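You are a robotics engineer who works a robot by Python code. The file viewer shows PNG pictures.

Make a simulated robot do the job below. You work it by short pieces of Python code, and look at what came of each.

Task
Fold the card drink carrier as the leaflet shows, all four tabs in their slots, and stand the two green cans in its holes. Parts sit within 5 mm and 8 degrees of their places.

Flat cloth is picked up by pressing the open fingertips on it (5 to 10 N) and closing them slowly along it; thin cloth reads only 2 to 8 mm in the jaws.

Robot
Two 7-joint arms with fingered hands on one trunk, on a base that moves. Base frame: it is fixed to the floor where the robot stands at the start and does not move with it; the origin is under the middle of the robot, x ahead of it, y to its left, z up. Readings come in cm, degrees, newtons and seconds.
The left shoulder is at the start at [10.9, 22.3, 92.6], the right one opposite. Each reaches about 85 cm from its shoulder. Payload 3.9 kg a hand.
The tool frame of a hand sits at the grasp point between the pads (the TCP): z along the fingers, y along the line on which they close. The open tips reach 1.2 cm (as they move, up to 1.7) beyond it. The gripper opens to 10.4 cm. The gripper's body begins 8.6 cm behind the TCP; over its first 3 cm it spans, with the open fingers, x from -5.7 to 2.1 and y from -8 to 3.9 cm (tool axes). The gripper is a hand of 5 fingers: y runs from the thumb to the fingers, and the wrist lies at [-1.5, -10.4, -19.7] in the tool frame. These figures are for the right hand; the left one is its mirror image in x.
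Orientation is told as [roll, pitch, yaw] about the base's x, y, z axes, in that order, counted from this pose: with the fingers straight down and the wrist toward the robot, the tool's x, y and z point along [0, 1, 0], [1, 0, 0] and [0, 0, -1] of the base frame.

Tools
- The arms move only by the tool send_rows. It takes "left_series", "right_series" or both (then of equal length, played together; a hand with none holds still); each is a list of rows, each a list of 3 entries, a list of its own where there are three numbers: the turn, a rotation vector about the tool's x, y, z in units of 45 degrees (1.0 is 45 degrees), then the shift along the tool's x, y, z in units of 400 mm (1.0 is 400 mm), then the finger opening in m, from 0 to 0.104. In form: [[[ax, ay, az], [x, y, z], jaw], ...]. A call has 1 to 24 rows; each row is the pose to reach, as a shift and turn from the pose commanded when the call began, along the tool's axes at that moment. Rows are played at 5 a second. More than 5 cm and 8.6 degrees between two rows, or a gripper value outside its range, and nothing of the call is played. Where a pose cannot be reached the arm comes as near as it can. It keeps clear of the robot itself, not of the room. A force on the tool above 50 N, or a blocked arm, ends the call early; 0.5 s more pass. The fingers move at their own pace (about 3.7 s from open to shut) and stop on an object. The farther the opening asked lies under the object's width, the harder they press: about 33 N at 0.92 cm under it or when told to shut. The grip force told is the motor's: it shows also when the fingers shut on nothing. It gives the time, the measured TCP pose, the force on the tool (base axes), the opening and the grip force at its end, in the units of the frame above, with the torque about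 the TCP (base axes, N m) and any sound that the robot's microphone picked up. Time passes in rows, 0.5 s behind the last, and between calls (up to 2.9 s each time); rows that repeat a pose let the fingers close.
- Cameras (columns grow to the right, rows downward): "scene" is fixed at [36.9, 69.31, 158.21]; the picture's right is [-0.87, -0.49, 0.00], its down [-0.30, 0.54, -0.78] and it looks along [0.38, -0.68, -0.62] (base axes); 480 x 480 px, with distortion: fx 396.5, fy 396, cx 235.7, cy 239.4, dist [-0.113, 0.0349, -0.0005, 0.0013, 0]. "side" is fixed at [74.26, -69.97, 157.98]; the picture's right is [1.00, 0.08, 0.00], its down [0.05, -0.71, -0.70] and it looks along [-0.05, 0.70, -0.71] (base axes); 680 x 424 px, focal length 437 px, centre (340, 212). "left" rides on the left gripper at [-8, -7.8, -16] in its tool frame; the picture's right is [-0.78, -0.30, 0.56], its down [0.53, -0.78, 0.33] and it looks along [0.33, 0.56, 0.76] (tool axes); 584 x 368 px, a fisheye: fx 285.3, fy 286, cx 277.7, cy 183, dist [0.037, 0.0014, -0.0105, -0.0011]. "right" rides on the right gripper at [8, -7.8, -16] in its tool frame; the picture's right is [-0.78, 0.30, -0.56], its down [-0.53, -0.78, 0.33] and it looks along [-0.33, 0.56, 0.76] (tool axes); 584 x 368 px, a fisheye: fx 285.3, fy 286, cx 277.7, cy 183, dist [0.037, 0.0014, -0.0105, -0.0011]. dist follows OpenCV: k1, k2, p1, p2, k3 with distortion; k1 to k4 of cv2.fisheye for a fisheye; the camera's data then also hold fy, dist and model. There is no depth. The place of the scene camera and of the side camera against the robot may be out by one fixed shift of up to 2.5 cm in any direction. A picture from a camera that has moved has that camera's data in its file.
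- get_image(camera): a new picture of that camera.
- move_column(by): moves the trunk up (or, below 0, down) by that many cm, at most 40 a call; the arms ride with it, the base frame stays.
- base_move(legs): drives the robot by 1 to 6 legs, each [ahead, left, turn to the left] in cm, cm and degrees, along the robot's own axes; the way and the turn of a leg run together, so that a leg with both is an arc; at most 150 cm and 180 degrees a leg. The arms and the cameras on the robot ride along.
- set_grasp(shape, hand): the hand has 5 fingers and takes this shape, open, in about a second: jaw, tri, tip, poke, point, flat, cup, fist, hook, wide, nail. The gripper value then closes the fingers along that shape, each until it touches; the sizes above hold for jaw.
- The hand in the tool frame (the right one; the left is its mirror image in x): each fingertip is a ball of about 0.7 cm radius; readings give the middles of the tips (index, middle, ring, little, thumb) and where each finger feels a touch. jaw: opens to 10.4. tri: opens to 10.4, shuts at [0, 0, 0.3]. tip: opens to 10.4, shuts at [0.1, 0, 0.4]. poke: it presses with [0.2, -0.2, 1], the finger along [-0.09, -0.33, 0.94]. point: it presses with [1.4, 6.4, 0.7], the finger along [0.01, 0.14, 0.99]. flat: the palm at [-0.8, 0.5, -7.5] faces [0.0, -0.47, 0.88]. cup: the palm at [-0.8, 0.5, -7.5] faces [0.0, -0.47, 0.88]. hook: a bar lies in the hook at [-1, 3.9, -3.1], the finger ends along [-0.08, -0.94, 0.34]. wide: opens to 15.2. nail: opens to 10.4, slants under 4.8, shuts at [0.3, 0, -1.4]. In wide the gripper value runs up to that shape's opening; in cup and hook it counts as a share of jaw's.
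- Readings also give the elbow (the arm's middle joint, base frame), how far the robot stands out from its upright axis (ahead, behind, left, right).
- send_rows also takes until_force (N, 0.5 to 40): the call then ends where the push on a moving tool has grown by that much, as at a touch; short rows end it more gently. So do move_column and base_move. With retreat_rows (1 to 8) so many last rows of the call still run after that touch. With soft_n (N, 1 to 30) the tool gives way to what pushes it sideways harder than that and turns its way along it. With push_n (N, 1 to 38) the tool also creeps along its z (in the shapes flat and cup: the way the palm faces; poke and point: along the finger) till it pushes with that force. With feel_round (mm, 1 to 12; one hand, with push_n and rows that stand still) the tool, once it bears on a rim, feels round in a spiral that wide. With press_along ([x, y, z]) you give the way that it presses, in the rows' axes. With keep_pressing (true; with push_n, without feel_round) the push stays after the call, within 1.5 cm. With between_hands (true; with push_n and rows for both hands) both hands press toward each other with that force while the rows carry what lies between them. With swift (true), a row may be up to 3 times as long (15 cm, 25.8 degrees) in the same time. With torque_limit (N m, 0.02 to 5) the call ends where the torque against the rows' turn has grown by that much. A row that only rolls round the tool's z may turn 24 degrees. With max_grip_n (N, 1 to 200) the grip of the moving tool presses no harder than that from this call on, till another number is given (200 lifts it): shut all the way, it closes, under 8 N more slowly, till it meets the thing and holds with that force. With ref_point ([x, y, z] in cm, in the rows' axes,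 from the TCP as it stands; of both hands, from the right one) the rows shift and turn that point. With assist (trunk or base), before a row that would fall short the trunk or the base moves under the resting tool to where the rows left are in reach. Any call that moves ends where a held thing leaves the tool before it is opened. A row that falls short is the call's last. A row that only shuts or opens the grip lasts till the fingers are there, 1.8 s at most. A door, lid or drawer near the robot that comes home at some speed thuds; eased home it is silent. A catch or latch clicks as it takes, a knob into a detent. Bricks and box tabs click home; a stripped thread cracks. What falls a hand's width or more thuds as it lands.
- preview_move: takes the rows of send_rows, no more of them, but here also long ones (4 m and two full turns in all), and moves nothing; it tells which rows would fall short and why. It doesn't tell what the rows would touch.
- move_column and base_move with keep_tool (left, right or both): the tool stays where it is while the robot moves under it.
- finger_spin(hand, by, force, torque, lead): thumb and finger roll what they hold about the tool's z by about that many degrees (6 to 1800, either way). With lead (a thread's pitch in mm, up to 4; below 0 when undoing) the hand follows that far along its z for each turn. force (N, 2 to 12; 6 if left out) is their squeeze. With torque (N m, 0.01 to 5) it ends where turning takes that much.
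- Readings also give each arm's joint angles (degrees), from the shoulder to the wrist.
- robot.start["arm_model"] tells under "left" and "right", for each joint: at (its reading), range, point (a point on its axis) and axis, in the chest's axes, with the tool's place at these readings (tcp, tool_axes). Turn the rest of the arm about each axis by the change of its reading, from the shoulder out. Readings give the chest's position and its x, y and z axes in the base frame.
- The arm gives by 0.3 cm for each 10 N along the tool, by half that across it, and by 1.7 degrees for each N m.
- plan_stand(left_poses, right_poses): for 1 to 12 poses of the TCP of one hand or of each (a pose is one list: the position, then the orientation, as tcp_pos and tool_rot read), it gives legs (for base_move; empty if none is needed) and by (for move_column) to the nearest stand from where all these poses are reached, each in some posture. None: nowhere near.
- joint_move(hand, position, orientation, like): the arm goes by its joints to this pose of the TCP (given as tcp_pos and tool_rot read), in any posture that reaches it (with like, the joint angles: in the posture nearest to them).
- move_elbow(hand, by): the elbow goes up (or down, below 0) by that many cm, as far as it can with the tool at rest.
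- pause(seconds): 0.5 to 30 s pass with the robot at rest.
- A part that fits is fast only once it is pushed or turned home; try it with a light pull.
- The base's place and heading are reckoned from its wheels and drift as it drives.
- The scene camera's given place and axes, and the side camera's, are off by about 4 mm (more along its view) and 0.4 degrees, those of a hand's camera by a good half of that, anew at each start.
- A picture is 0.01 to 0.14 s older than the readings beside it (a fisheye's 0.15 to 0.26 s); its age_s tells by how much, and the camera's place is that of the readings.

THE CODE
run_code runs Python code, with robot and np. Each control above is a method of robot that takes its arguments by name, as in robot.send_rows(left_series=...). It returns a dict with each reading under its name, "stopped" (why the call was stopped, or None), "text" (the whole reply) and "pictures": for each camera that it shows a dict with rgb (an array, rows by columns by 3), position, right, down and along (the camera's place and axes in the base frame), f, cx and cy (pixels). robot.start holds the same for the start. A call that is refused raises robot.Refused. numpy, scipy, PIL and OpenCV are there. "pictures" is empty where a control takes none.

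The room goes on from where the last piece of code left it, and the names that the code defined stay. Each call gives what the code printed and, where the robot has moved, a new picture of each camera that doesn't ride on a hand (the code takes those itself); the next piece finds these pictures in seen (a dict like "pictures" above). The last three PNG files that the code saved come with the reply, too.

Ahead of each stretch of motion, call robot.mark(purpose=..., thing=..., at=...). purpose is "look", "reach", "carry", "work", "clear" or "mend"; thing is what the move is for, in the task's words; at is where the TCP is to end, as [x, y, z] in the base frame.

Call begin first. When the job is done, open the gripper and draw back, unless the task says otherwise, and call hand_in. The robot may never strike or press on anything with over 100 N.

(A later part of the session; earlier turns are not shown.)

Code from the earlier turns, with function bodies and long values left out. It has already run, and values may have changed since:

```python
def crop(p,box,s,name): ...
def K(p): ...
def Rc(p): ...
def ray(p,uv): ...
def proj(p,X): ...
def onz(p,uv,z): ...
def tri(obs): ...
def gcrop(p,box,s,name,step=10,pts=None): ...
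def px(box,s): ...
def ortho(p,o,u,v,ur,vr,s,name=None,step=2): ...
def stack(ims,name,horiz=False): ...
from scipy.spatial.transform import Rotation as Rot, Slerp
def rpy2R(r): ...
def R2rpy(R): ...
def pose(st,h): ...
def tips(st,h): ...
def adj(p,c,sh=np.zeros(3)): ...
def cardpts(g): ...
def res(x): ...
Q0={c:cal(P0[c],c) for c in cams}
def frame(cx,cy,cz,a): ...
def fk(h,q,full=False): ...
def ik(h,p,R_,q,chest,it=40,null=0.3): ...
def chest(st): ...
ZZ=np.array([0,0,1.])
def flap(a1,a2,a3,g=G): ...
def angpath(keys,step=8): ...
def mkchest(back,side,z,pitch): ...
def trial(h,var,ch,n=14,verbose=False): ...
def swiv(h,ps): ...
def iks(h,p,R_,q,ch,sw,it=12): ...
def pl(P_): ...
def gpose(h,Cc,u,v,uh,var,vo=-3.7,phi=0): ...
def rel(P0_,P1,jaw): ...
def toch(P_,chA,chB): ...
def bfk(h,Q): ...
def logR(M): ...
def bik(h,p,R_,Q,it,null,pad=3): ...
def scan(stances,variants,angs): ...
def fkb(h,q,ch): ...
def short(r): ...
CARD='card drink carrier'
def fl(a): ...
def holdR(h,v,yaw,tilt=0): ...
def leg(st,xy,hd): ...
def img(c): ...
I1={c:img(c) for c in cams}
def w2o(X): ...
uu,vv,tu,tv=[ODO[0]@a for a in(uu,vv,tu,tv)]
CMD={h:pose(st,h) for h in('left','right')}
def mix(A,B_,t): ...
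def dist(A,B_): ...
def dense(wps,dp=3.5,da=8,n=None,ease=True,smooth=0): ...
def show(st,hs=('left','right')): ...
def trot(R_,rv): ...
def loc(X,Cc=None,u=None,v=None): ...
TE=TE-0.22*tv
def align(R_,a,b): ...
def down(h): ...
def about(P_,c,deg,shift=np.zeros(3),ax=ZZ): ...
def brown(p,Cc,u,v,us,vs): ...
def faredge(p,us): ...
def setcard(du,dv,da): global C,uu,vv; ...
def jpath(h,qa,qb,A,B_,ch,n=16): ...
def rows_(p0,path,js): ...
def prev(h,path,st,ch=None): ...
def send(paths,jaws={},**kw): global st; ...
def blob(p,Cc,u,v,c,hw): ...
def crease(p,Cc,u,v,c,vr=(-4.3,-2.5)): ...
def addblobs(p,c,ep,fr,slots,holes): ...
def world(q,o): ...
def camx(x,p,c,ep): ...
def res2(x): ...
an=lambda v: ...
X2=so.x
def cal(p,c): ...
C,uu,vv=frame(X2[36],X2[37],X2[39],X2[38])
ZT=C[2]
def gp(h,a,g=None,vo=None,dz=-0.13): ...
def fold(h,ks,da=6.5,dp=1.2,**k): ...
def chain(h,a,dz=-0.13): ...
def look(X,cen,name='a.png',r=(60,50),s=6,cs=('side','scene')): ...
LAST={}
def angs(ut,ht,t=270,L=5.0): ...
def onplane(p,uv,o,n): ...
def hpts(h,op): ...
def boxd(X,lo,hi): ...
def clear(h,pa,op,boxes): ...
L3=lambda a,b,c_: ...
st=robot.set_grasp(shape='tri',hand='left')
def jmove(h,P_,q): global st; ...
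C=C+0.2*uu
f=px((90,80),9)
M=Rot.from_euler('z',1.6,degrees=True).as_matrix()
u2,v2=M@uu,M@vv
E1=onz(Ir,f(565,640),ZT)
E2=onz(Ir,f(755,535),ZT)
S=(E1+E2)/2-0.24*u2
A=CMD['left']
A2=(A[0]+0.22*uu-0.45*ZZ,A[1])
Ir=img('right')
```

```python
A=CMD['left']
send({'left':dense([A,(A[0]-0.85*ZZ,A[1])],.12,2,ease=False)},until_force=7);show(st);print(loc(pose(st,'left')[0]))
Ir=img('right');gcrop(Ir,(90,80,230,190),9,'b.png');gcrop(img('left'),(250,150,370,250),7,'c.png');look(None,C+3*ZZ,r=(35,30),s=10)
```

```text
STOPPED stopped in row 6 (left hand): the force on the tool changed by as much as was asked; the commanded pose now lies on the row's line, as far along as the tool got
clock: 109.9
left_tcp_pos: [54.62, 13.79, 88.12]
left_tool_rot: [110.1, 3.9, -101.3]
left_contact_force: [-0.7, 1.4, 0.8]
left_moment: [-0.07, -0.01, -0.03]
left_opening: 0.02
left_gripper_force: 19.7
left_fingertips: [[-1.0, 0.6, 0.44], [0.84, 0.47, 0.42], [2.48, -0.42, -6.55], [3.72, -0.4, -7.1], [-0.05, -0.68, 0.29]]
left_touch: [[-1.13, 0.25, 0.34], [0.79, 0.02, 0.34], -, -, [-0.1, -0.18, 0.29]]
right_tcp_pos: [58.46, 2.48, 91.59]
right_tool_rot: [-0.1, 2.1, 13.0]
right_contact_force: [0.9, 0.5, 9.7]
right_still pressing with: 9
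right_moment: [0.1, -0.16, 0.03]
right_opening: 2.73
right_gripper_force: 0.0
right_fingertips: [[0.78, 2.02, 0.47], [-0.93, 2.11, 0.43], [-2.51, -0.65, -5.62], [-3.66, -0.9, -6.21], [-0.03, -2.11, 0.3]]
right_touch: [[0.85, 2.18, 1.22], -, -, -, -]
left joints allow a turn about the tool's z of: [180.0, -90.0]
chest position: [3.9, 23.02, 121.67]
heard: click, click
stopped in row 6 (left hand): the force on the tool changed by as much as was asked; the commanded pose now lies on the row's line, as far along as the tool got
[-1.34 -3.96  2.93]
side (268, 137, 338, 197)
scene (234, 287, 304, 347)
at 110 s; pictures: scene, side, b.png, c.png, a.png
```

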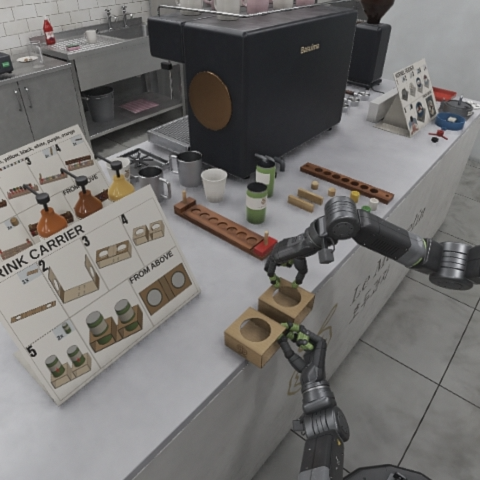

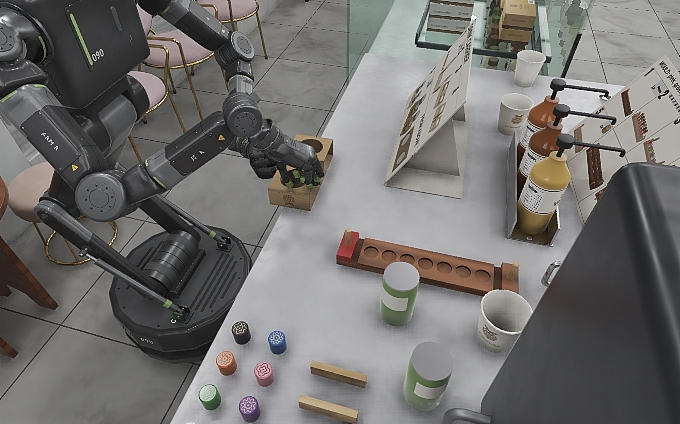

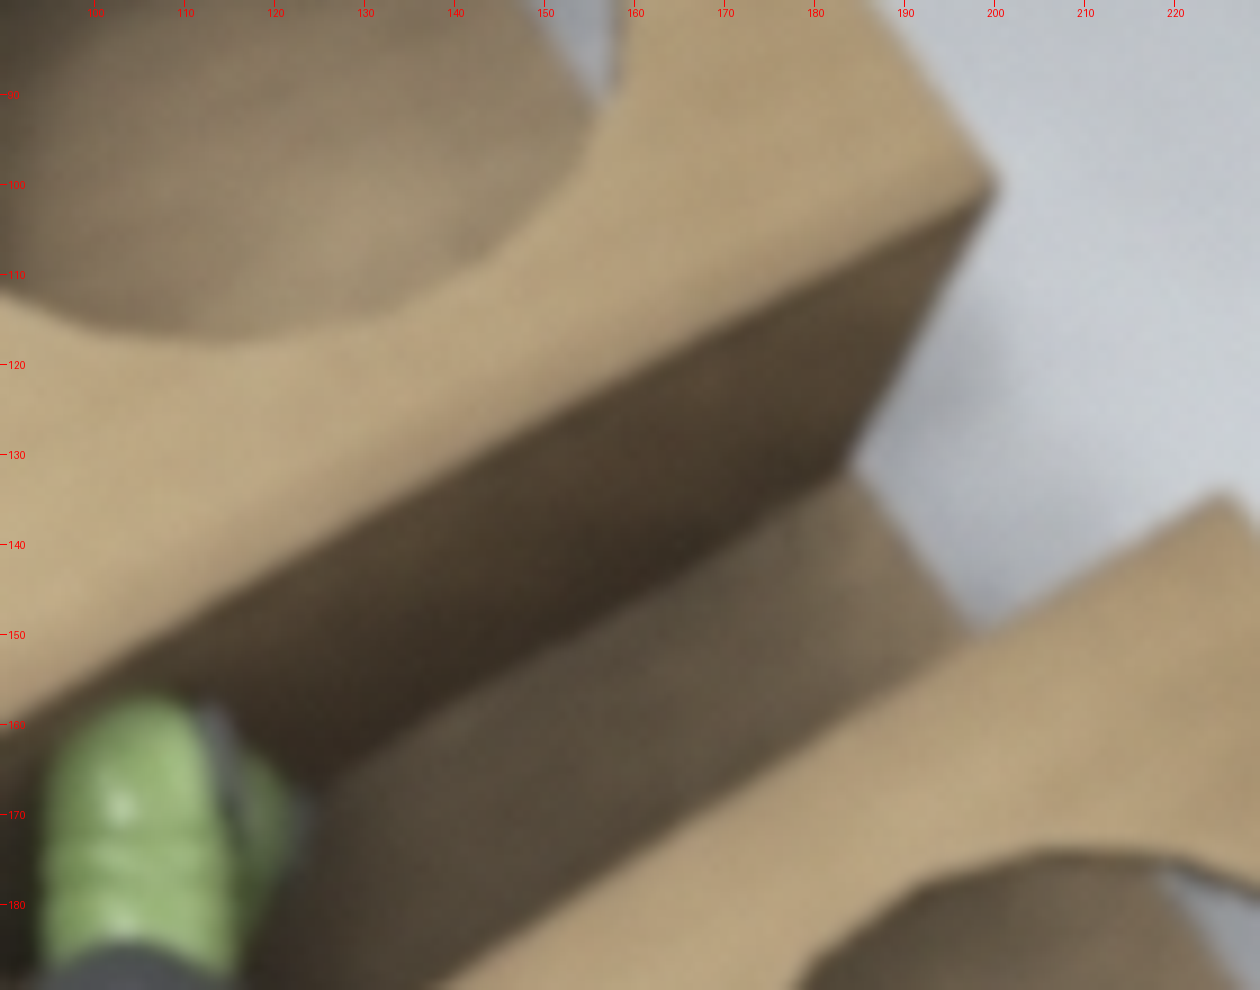

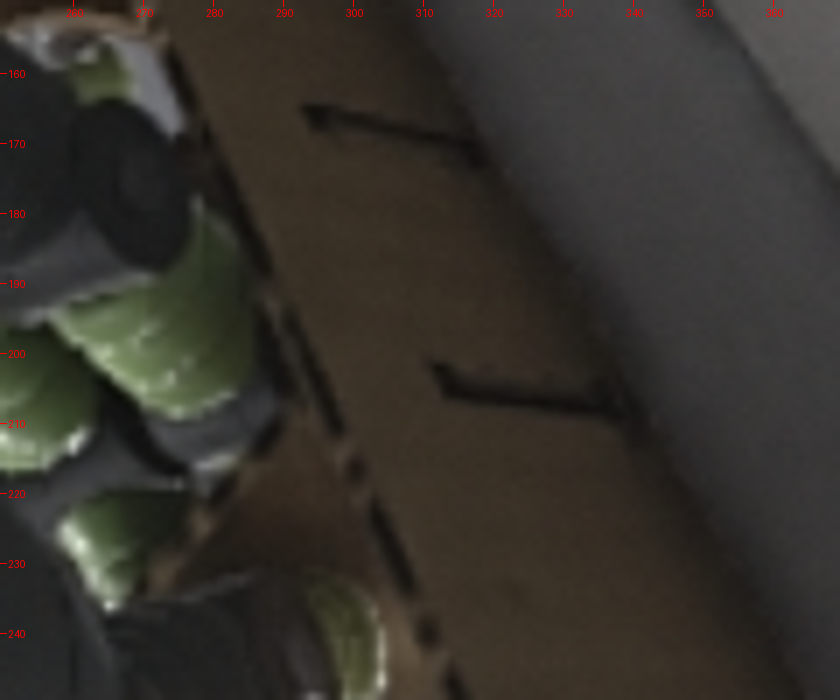

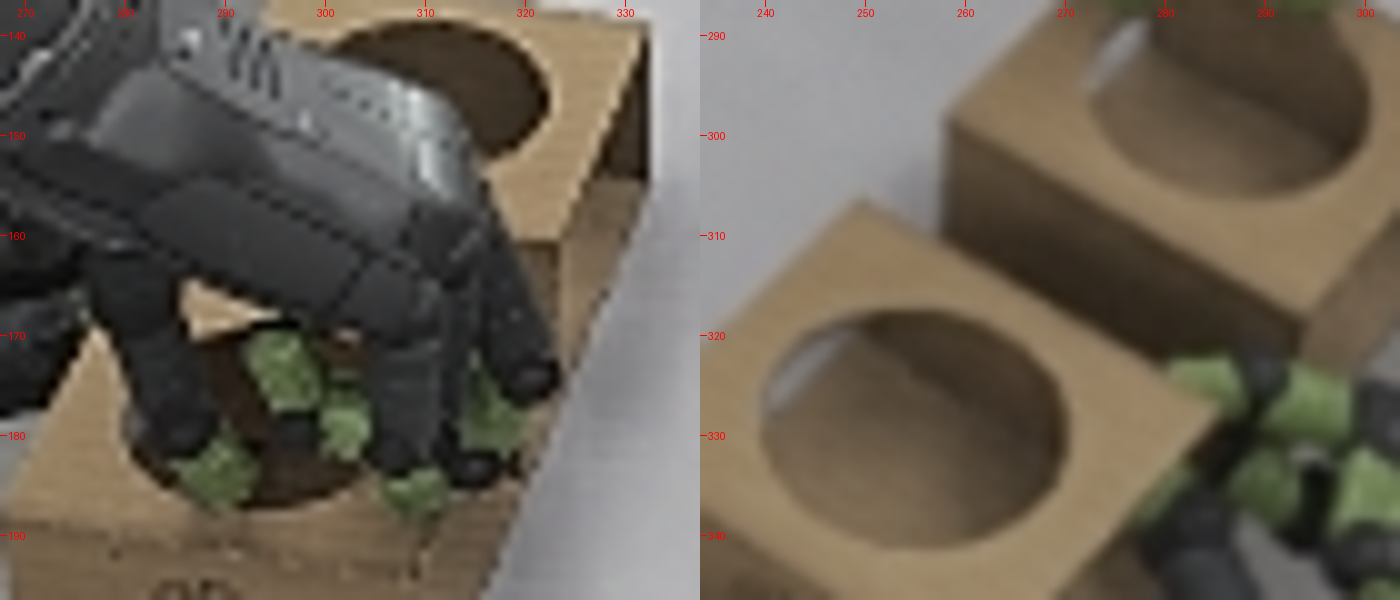

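```python
A=pose(st,'right');CMD['right']=A;Ur=(A[0]+5*ZZ+2.5*vv,A[1])
robot.mark(purpose='clear',thing=CARD,at=fl(Ur[0]))
send({'right':dense([A,(A[0]+2*ZZ,A[1]),Ur],1.3,5,smooth=1)});print(st['left_contact_force'],st.get('heard'))
A=CMD['left'];Ps=(A[0]+4.9*tv+0.03*ZZ,A[1])
robot.mark(purpose='carry',thing=CARD,at=fl(Ps[0]))
send({'left':dense([A,Ps],.5,5)},until_force=7);show(st)
Ir=img('right');crop(Ir,(0,0,400,368),3,'b.png');look(None,C+3*ZZ+5*vv,r=(45,38),s=8)
```

```text
[0.0, -0.5, 0.6] None
STOPPED stopped in row 12 (left hand): the force on the tool changed by as much as was asked; the commanded pose now lies on the row's line, as far along as the tool got
clock: 115.2
left_tcp_pos: [59.2, 12.93, 88.09]
left_tool_rot: [109.9, 3.8, -101.2]
left_contact_force: [-0.9, 0.5, 1.3]
left_moment: [-0.08, 0.0, -0.06]
left_opening: 0.02
left_gripper_force: 19.8
left_fingertips: [[-0.86, 0.67, 0.43], [0.89, 0.49, 0.33], [2.48, -0.42, -6.55], [3.72, -0.4, -7.1], [0.03, -0.73, 0.31]]
left_touch: [[-0.92, 0.17, 0.41], [0.92, -0.04, 0.3], -, -, [0.12, -0.21, 0.32]]
right_tcp_pos: [60.87, 1.99, 95.81]
right_tool_rot: [-0.3, 3.0, 13.0]
right_contact_force: [0.8, 0.1, -0.3]
right_moment: [0.01, -0.02, 0.04]
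right_opening: 2.85
right_gripper_force: 0.0
right_fingertips: [[0.91, 2.08, 0.47], [-0.93, 2.11, 0.43], [-2.51, -0.65, -5.62], [-3.66, -0.9, -6.21], [-0.03, -2.11, 0.3]]
left joints allow a turn about the tool's z of: [20.0, -70.0]
chest position: [4.05, 23.02, 121.67]
stopped in row 12 (left hand): the force on the tool changed by as much as was asked; the commanded pose now lies on the row's line, as far along as the tool got
side (277, 133, 367, 209)
scene (207, 268, 297, 344)
at 115 s; pictures: scene, side, b.png, a.png
```

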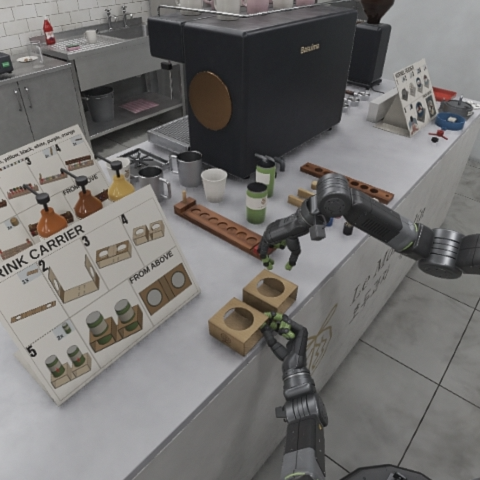

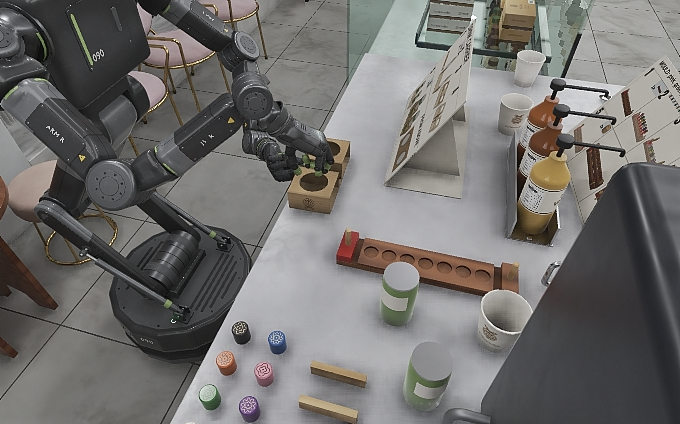

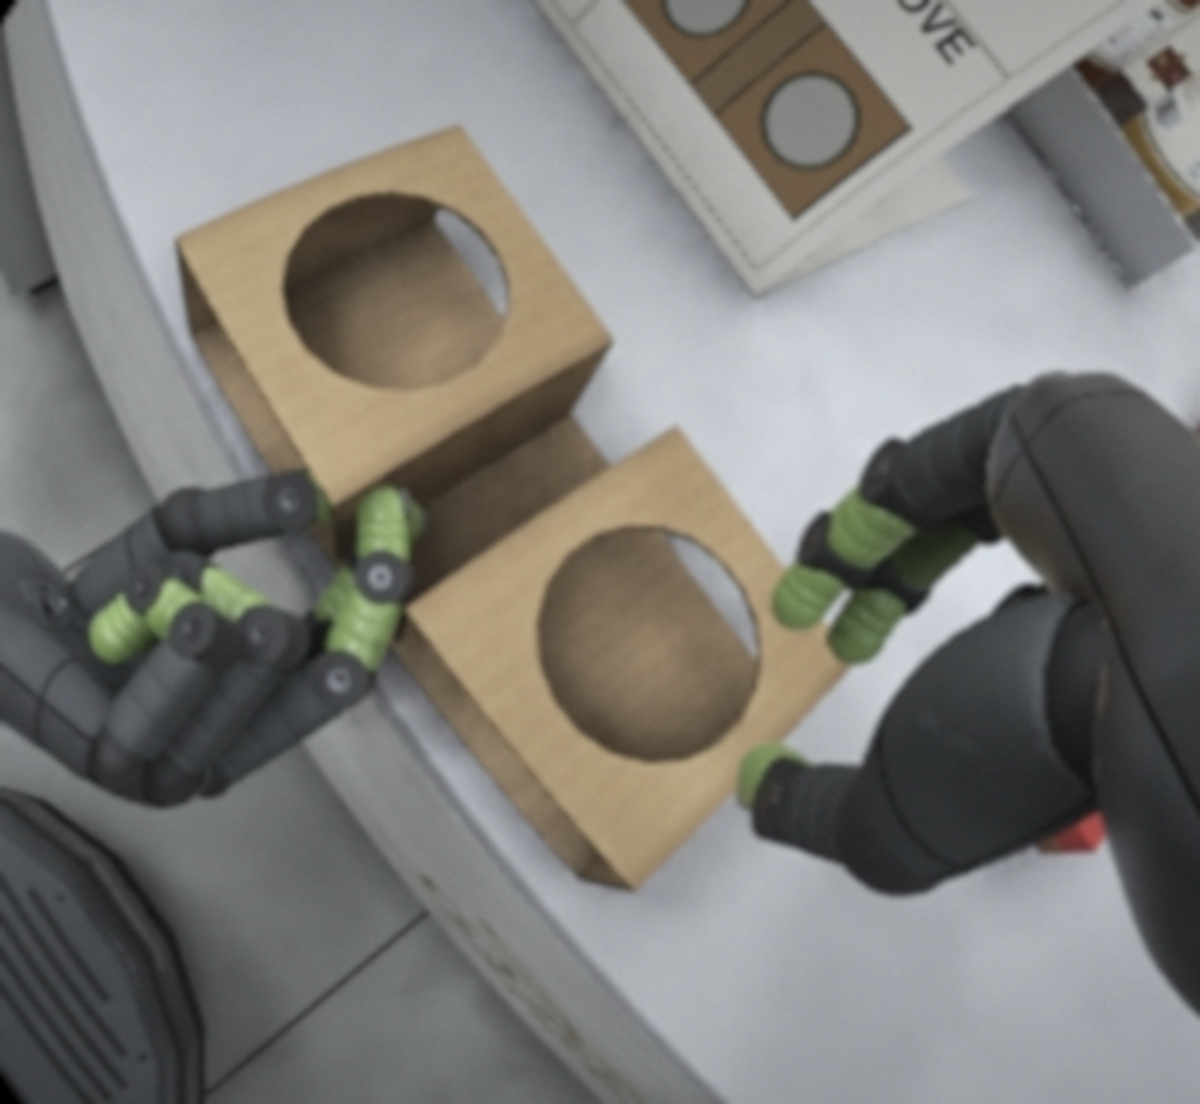

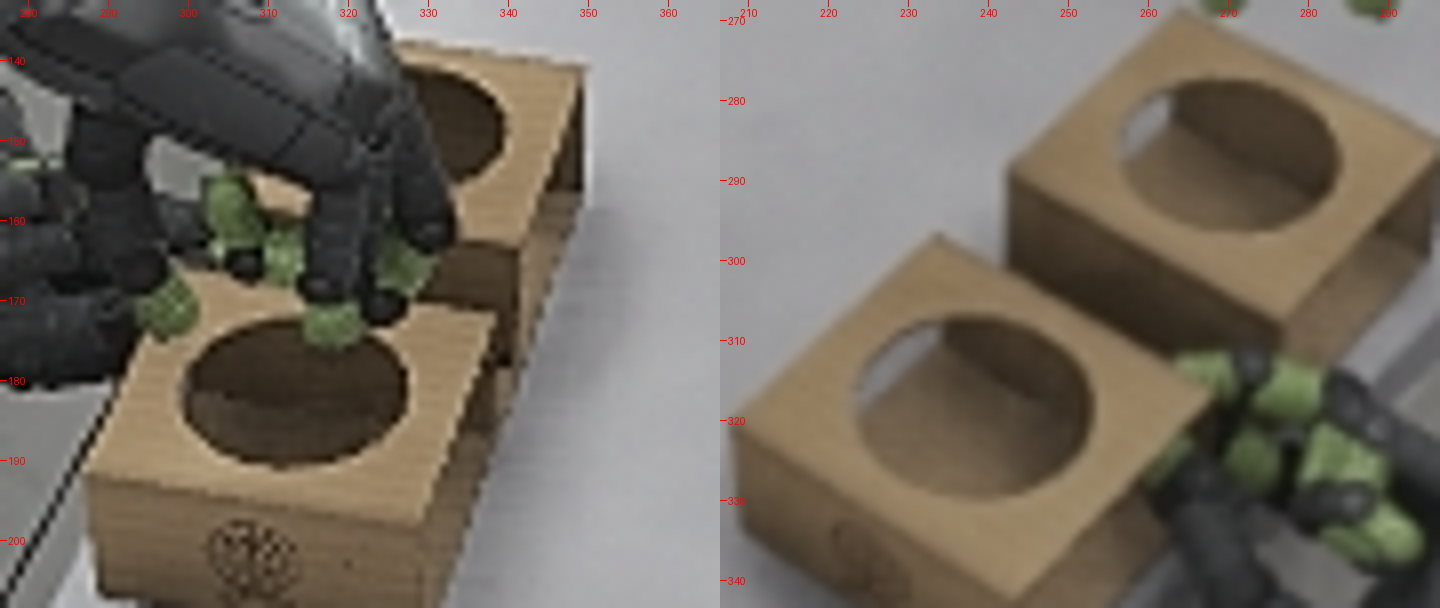

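```python
Ps_=img('side');Pc_=img('scene')
gcrop(Ps_,(330,220,550,424),5,'a.png');gcrop(Pc_,(190,130,330,260),8,'b.png')
Pr_=camx(X2,I1['right'],'right',1);Pr0=world(camx(X2,Q0['right'],'right',0),[0,0,0])
gcrop(Pr0,(220,0,460,170),5,'c.png')
```

```text
at 115 s; pictures: a.png, b.png, c.png
```

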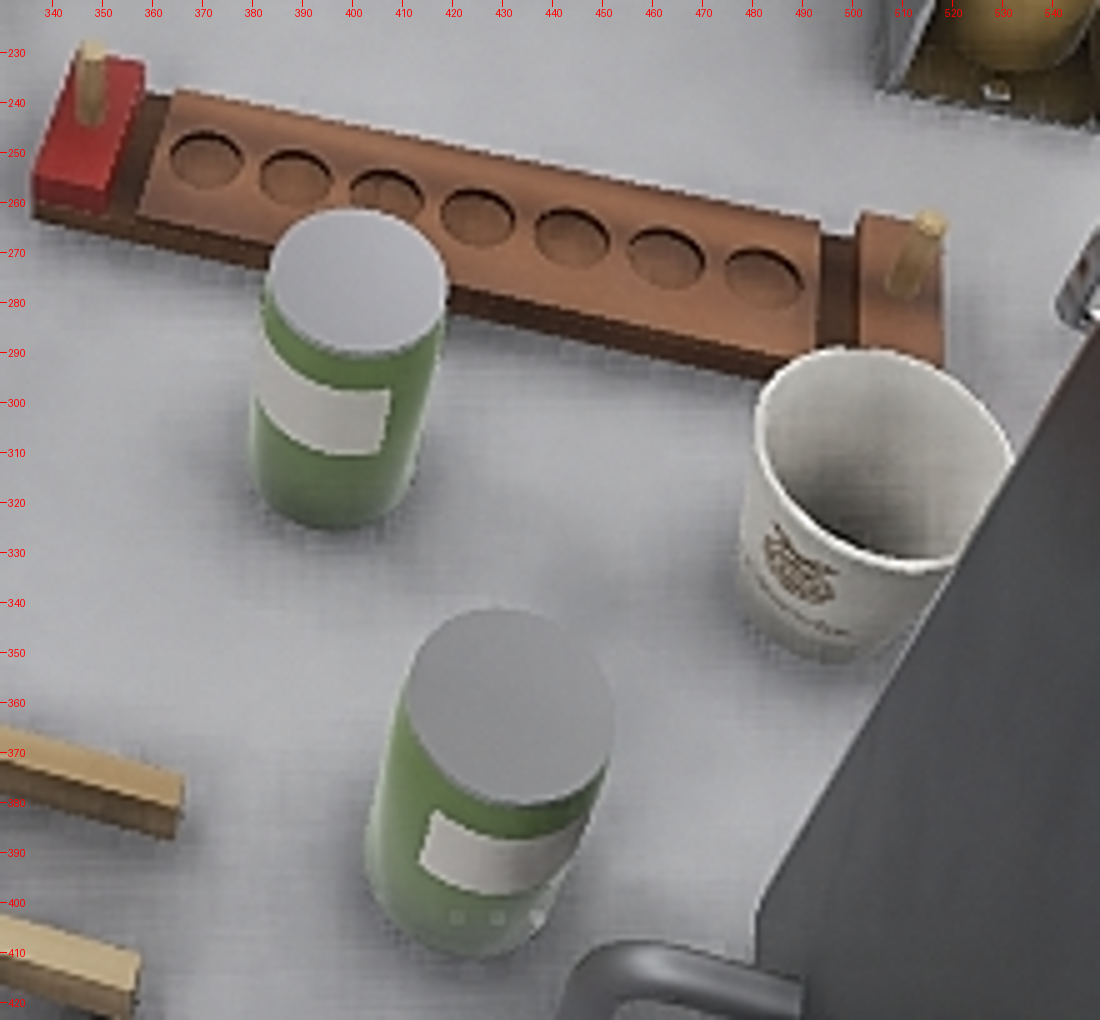

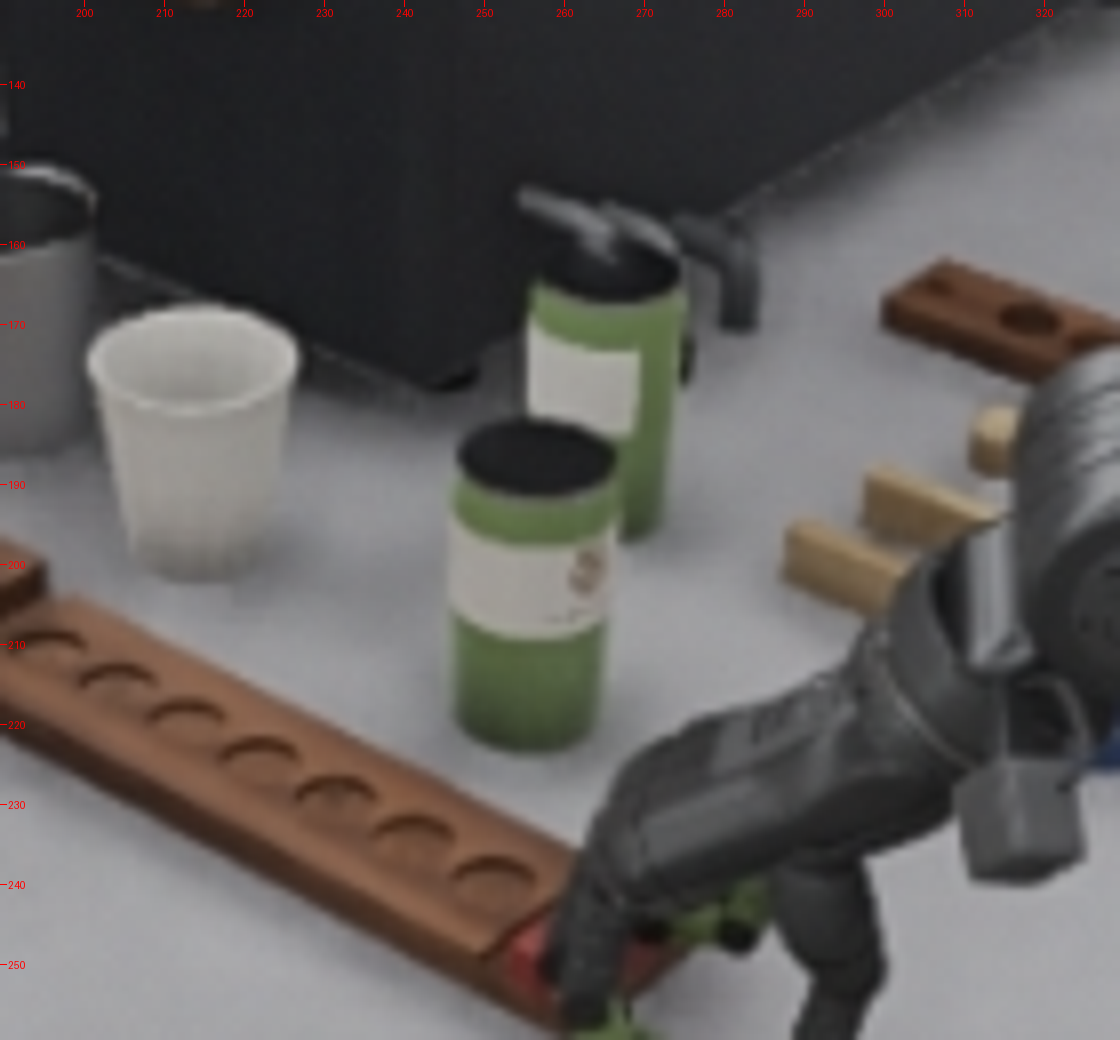

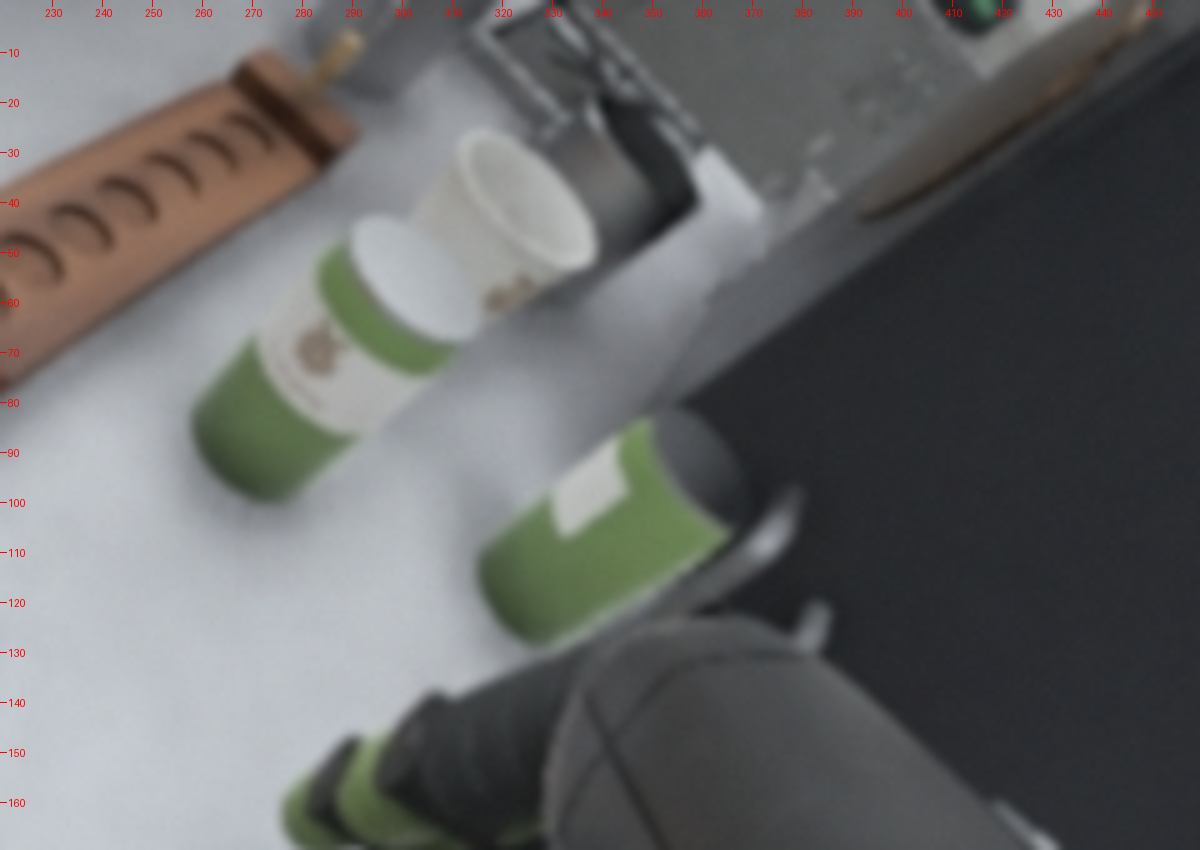

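```python
fs=px((330,220),5);fc=px((190,130),8);fr=px((220,0),5)
K1,e1=tri([(Ps_,fs(359,280)),(Pc_,fc(538,456))]);K2,e2=tri([(Ps_,fs(510,705)),(Pc_,fc(609,268))]);print(K1,e1,K2,e2)
print(tri([(Ps_,fs(359,280)),(Pc_,fc(538,456)),(Pr0,fr(417,279))]))
print('pipe end',tri([(Ps_,fs(800,995)),(Pc_,fc(525,198))]),'bend',tri([(Ps_,fs(620,975)),(Pc_,fc(597,232))]))
print('cup',tri([(Ps_,fs(888,460)),(Pc_,fc(193,358))]))
print('machine top corner',tri([(Ps_,(622,165)),(Pc_,(241,19))]),'foot',onz(Pc_,(245,178),ZT),'back edge',onz(Pc_,(310,140),ZT+1),onz(Pc_,(195,158),ZT+1))
stack([ortho(Ps_,k,[1,0,0],[0,1,0],(-5,5),(-5,5),50,step=1) for k in(K1,K2)]+[ortho(Ps_,np.r_[K1[:2],ZT-.25],[1,0,0],[0,1,0],(-5,5),(-5,5),50,step=1)],'a.png',True)
for k in(K1,K2):print(loc(k,TE,tu,tv))
stack([ortho(Ir,TE+z*ZZ,tu,tv,(-14,14),(-2,14),40,step=1) for z in(5,)],'b.png')
```

```text
[ 80.61 -26.12  96.84] [0.05, 0.05] [ 84.7  -41.24  96.87] [0.13, 0.13]
(array([ 80.61, -25.74,  96.86]), [0.34, 0.21, 0.42])
pipe end (array([ 92.23, -48.39,  95.24]), [0.02, 0.02]) bend (array([ 87.91, -47.83,  94.69]), [0.48, 0.48])
cup (array([ 98.48, -30.31,  94.16]), [0.08, 0.08])
machine top corner (array([ 94.48, -43.38, 138.2 ]), [2.16, 2.16]) foot [ 95.53 -47.32  85.19] back edge [ 85.58 -89.69  86.19] [119.72 -50.33  86.19]
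[33.   30.77 11.65]
[47.01 37.77 11.68]
at 115 s; pictures: a.png, b.png
```

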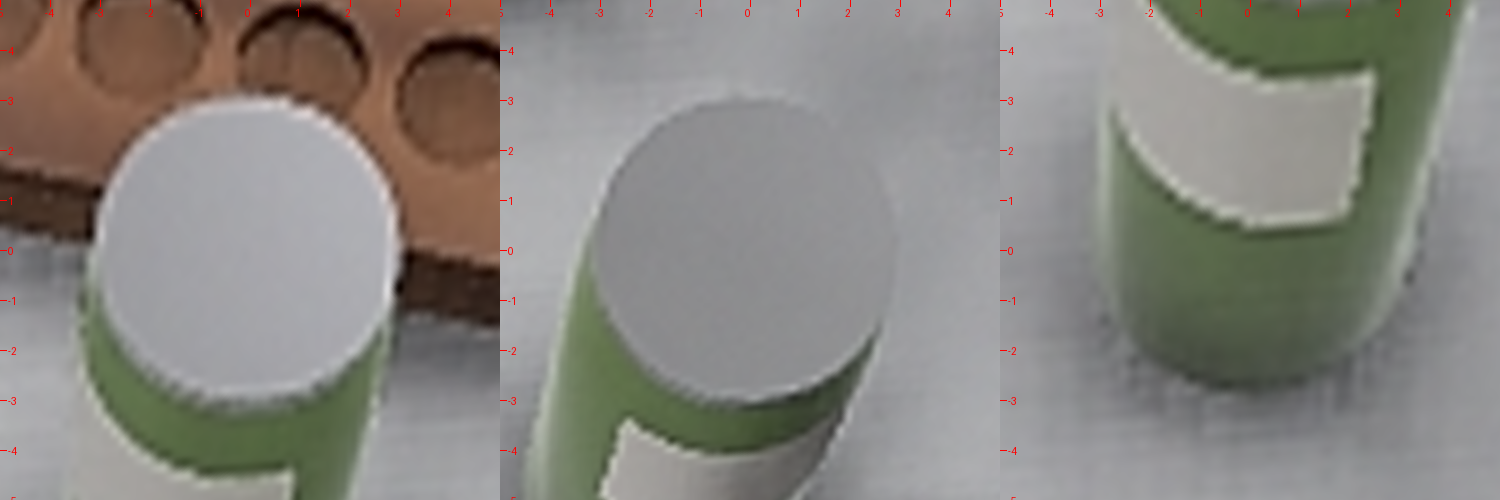

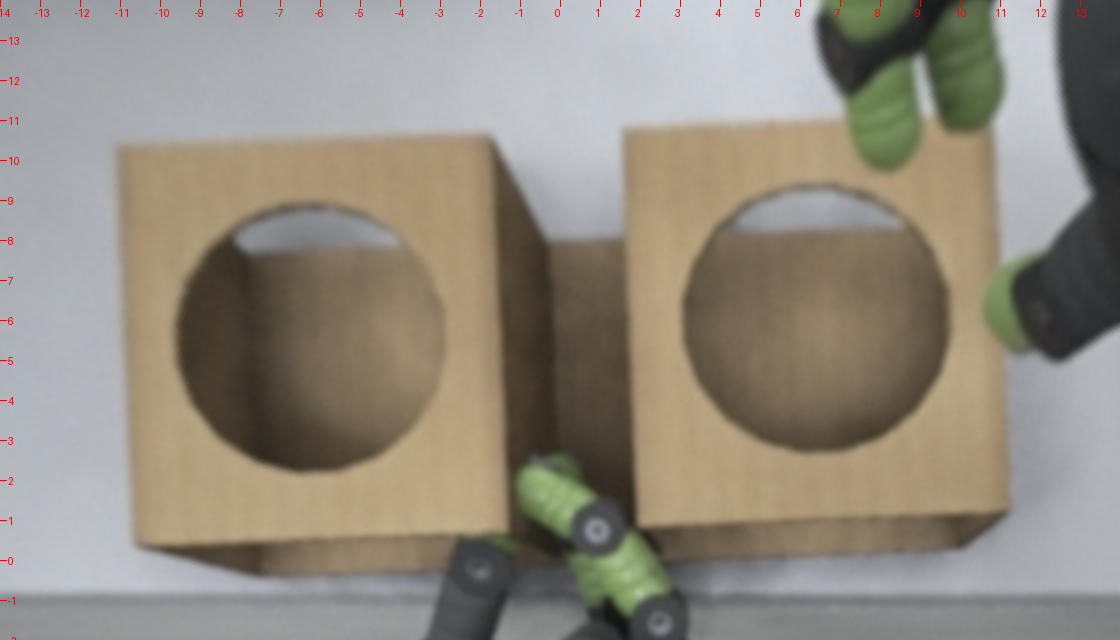

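```python
T3=lambda a,b,c_:TE+a*tu+b*tv+c_*ZZ
HLc=T3(-6.2,5.6,0);HRc=T3(6.45,6.05,0);hd=an(tv)
def top(X,z,yaw): return np.r_[X[:2],z],rpy2R([0,0,hd+yaw])
ZG=94.6
print(robot.plan_stand(right_poses=[pl(top(K1,ZG,10)),pl(top(K2,ZG,0)),pl(top(K2,ZG+8,0)),pl(top(HLc,ZG,45)),pl(top(HRc,ZG,35))])['text'])
for bu,bv,hh,z,xx,pt in((15,-34,0,121.7,-2.4,.9),(20,-33,0,121.7,-2.4,.9),(20,-36,15,121.7,-2.4,.9),(22,-37,25,121.7,-2.4,.9),(20,-38,30,121.7,-2.4,.9),(17,-36,0,106,4,12)):
    M=Rot.from_euler('yz',[pt,hd+hh],degrees=True).as_matrix();cp=T3(bu,bv,0)+xx*np.r_[M[:2,0],0];cp[2]=z;ch=(cp,M);s=''
    for P_ in(top(K1,ZG,10),top(K2,ZG,0),top(HLc,ZG,50),top(HRc,ZG,40)):
        q,e,ps=iks('right',*P_,[60,20,-60,70,50,-60,0],ch,60,25);s+=f' {q.round().astype(int)}'+('X' if e>.01 else '')
    print(bu,bv,hh,z,s)
```

```text
legs: [[22.5, -15.0, 0.0], [0.0, 0.0, 15.0]]
by: 0.0
15 -34 0 121.7  [ 65  28 -56  70  46 -67  24] [ 75  24 -56  34  56 -55   5] [ 64  -6 -76  88  40 -75  37] [ 60  14 -71 109  38 -82  44]
20 -33 0 121.7  [ 65  24 -58  72  43 -69  31] [ 72  24 -56  45  50 -59  16] [ 65 -14 -77  79  39 -73  38] [ 62   5 -74 104  36 -83  47]
20 -36 15 121.7  [ 57  41 -47  81  42 -72  33] [ 62  44 -46  57  48 -63  20] [ 65   1 -72  87  37 -76  42] [ 58  20 -67 110  34 -86  51]
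22 -37 25 121.7  [ 47  50 -36  88  40 -75  37] [ 49  55 -32  67  46 -66  25] [ 64   9 -68  90  36 -79  46] [ 56  27 -63 113  33 -88  55]
20 -38 30 121.7  [ 36  56 -24  91  42 -74  34] [ 39  61 -20  68  48 -66  22] [ 61  18 -65  97  36 -81  47] [ 51  35 -57 119  33 -89  54]
17 -36 0 106  [ 90  30 -54  82  54 -87  31] [ 96  33 -56  57  57 -77  17] [ 90 -15 -63  91  50 -93  41] [  87    3  -59  113   53 -102   51]
at 115 s; pictures: scene, side
```

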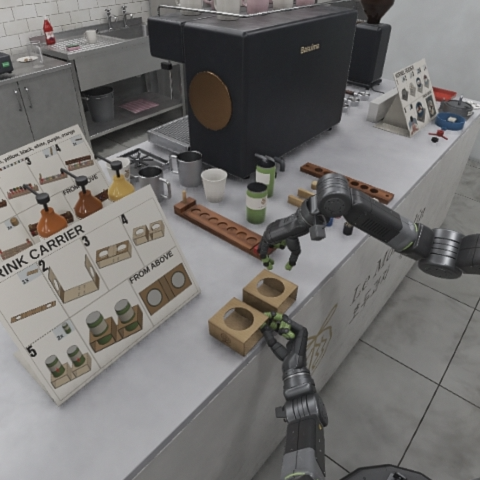

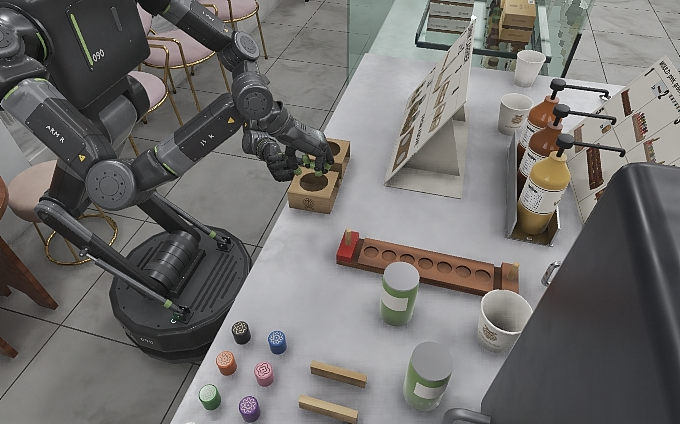

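```python
A=CMD['left'];A1=(A[0]-0.15*tu-0.1*tv+0.05*ZZ,A[1]);A2=(A1[0]-5*tv+.4*ZZ,A[1]);A3=(A1[0]-14*tv-14*tu+2*ZZ,A[1])
pl_=[A1]*3+[mix(A1,A2,.1),mix(A1,A2,.3),mix(A1,A2,.6)]+dense([mix(A1,A2,.6),(A2[0]-2*tv,A2[1]),A3],2.5,6,smooth=1)
Rt=(T3(33,0,18),rpy2R([0,0,hd-12]))
pr_=dense([CMD['right'],Rt],3,6,n=len(pl_))
print(len(pl_),short(prev('left',pl_,st)),short(prev('right',pr_,st)))
robot.mark(purpose='clear',thing=CARD,at=fl(A3[0]))
send({'left':pl_,'right':pr_},{'left':1.25,'right':9.0});show(st)
look(None,T3(0,6,3),r=(48,42),s=8)
```

```text
16 every row is in reach every row is in reach
clock: 119.6
left_tcp_pos: [47.88, 29.45, 90.27]
left_tool_rot: [109.8, 3.8, -100.8]
left_contact_force: [-0.6, 0.7, 0.1]
left_moment: [0.03, 0.02, -0.01]
left_opening: 1.08
left_gripper_force: 0.1
left_fingertips: [[-0.85, 1.41, 0.43], [0.83, 1.45, 0.43], [2.47, -0.72, -5.45], [3.56, -0.8, -6.2], [-0.01, -1.37, 0.29]]
right_tcp_pos: [50.52, -19.81, 102.76]
right_tool_rot: [-0.7, 0.6, -23.5]
right_contact_force: [0.0, 0.3, -0.5]
right_moment: [-0.01, 0.0, 0.0]
right_opening: 8.95
right_gripper_force: 0.1
right_fingertips: [[0.95, 5.21, 0.34], [-0.86, 5.24, 0.4], [-2.51, -0.65, -5.62], [-3.66, -0.9, -6.21], [-0.01, -5.4, 0.35]]
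left joints allow a turn about the tool's z of: [200.0, -140.0]
right joints allow a turn about the tool's z of: [150.0, -180.0]
chest position: [3.91, 22.94, 121.7]
side (273, 127, 369, 211)
scene (204, 266, 300, 350)
at 120 s; pictures: scene, side, a.png
```

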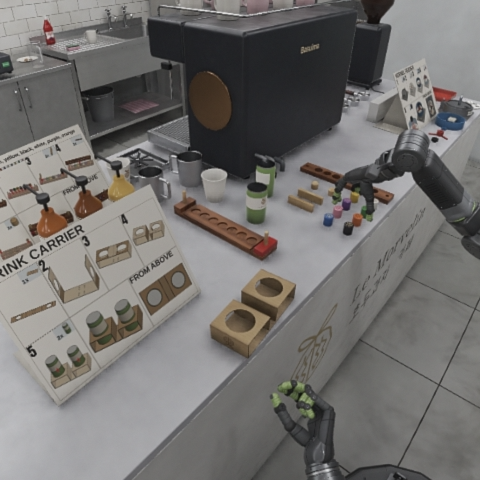

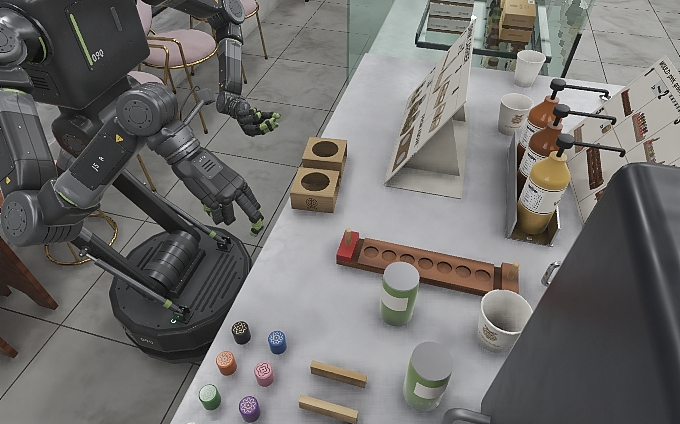

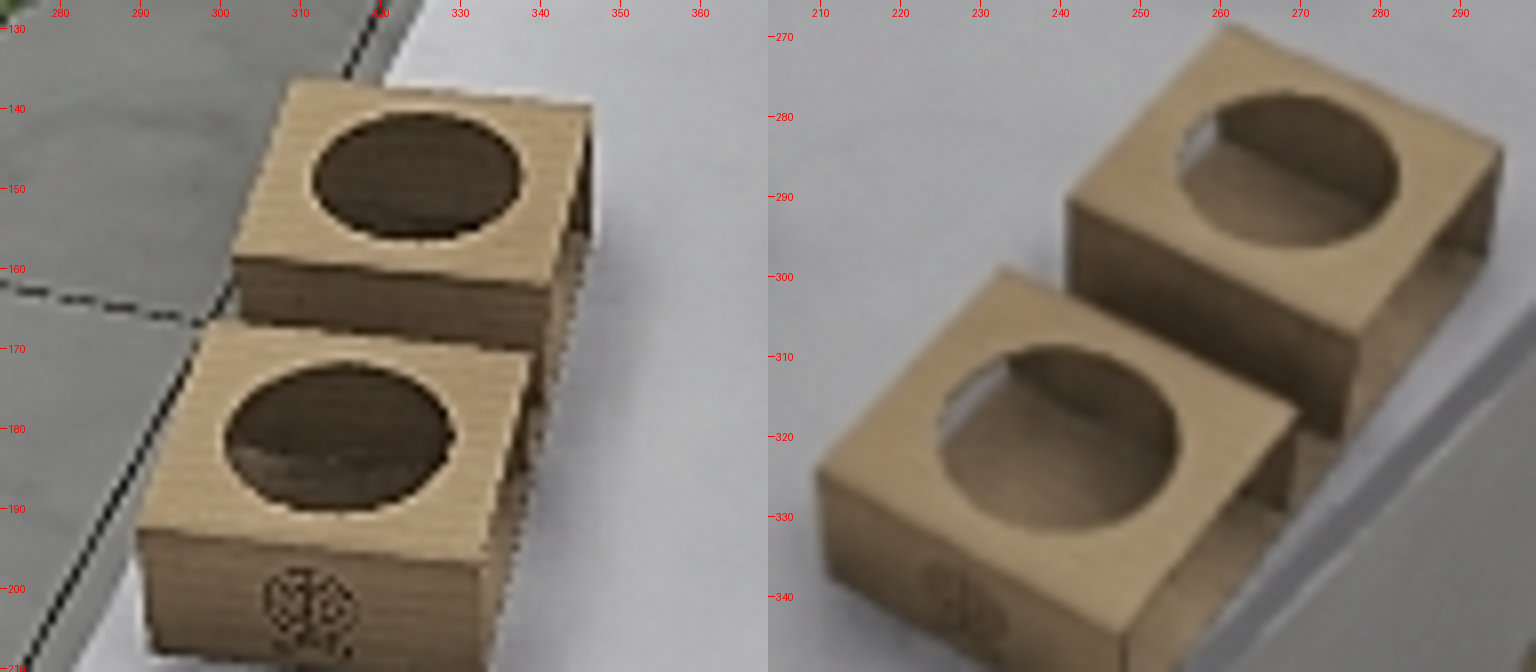

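```python
fs=px((273,127),8);fc=px((204-96,266),8)
cr={'Lon':((291,78),(1123,632)),'Lof':((592,104),(815,468)),'Lin':((232,254),(1299,411)),'Lif':((549,287),(1005,266)),'Rin':((205,318),(1357,337)),'Rif':((532,353),(1066,196)),'Ron':((136,527),(1504,148)),'Rof':((481,564),(1226,23))}
XC={k:tri([(LAST['side'],fs(*a)),(LAST['scene'],fc(*b))])[0] for k,(a,b) in cr.items()}
Cm=np.mean(list(XC.values()),0);d=XC['Ron']+XC['Rof']-XC['Lon']-XC['Lof'];C,uu,vv=frame(Cm[0],Cm[1],ZT,an(d)+90);print(loc(C,TE,tu,tv),an(vv)-hd)
for k,X in XC.items(): print(k,loc(X))
for k,uv in(('Lof',(826,577)),('Ron',(1487,261)),('Rin',(1338,441)),('Lin',(1290,515))): print('bottom',k,loc(onz(LAST['scene'],fc(*uv),ZT)))
lg=leg(st,T3(20,-39.5,0),hd+25);print(lg)
robot.mark(purpose='reach',thing='green can',at=fl(np.r_[K1[:2],ZG]))
old={h:pose(st,h) for h in CMD};chA=chest(st)
st=robot.base_move(legs=[lg]);show(st);print(st['robot x, y, heading'],st['right_joint angles'])
for h in CMD: CMD[h]=toch(CMD[h],chA,chest(st));print(dist(CMD[h],pose(st,h)))
Ir=img('right');crop(Ir,(0,0,584,368),2,'a.png');ortho(Ir,C+5*ZZ,uu,vv,(-14,14),(-8,8),40,'b.png',1)
```

```text
[0.31 5.68 0.  ] 6.521562915196139
Lon [-10.87  -4.98   5.  ]
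Lof [-10.96   4.98   5.02]
Lin [-1.67 -4.96  4.9 ]
Lif [-1.64  4.99  4.87]
Rin [ 1.59 -5.04  4.99]
Rif [1.67 5.   4.99]
Ron [10.91 -4.98  4.9 ]
Rof [10.96  4.99  4.97]
bottom Lof [-10.78   5.01   0.  ]
bottom Ron [10.78 -4.98  0.  ]
bottom Rin [ 1.77 -4.65  0.  ]
bottom Lin [-1.44 -4.86  0.  ]
[7.23, -22.18, 24.97]
clock: 121.8
left_tcp_pos: [48.94, 24.21, 90.15]
left_tool_rot: [110.0, 4.0, -75.5]
left_contact_force: [-0.1, -0.3, -0.1]
left_moment: [0.01, 0.02, 0.0]
left_opening: 1.08
left_gripper_force: 0.1
left_fingertips: [[-0.85, 1.41, 0.43], [0.83, 1.45, 0.43], [2.47, -0.72, -5.45], [3.56, -0.8, -6.2], [-0.01, -1.37, 0.29]]
right_tcp_pos: [72.23, -19.21, 102.75]
right_tool_rot: [-0.6, 0.6, 1.8]
right_contact_force: [0.2, 0.2, -0.1]
right_moment: [-0.03, -0.02, 0.01]
right_opening: 8.95
right_gripper_force: 0.0
right_fingertips: [[0.95, 5.21, 0.34], [-0.86, 5.24, 0.4], [-2.51, -0.65, -5.62], [-3.66, -0.9, -6.21], [-0.01, -5.4, 0.35]]
chest position: [11.79, -0.25, 121.69]
[14.39, 0.42, 13.7] [42.5, 38.4, -15.4, 106.4, 31.9, -102.0, 30.4]
(np.float64(0.46917187803775384), np.float64(0.4804139860837457))
(np.float64(0.3850916490594727), np.float64(0.8555297134662562))
at 122 s; pictures: scene, side, a.png, b.png
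```

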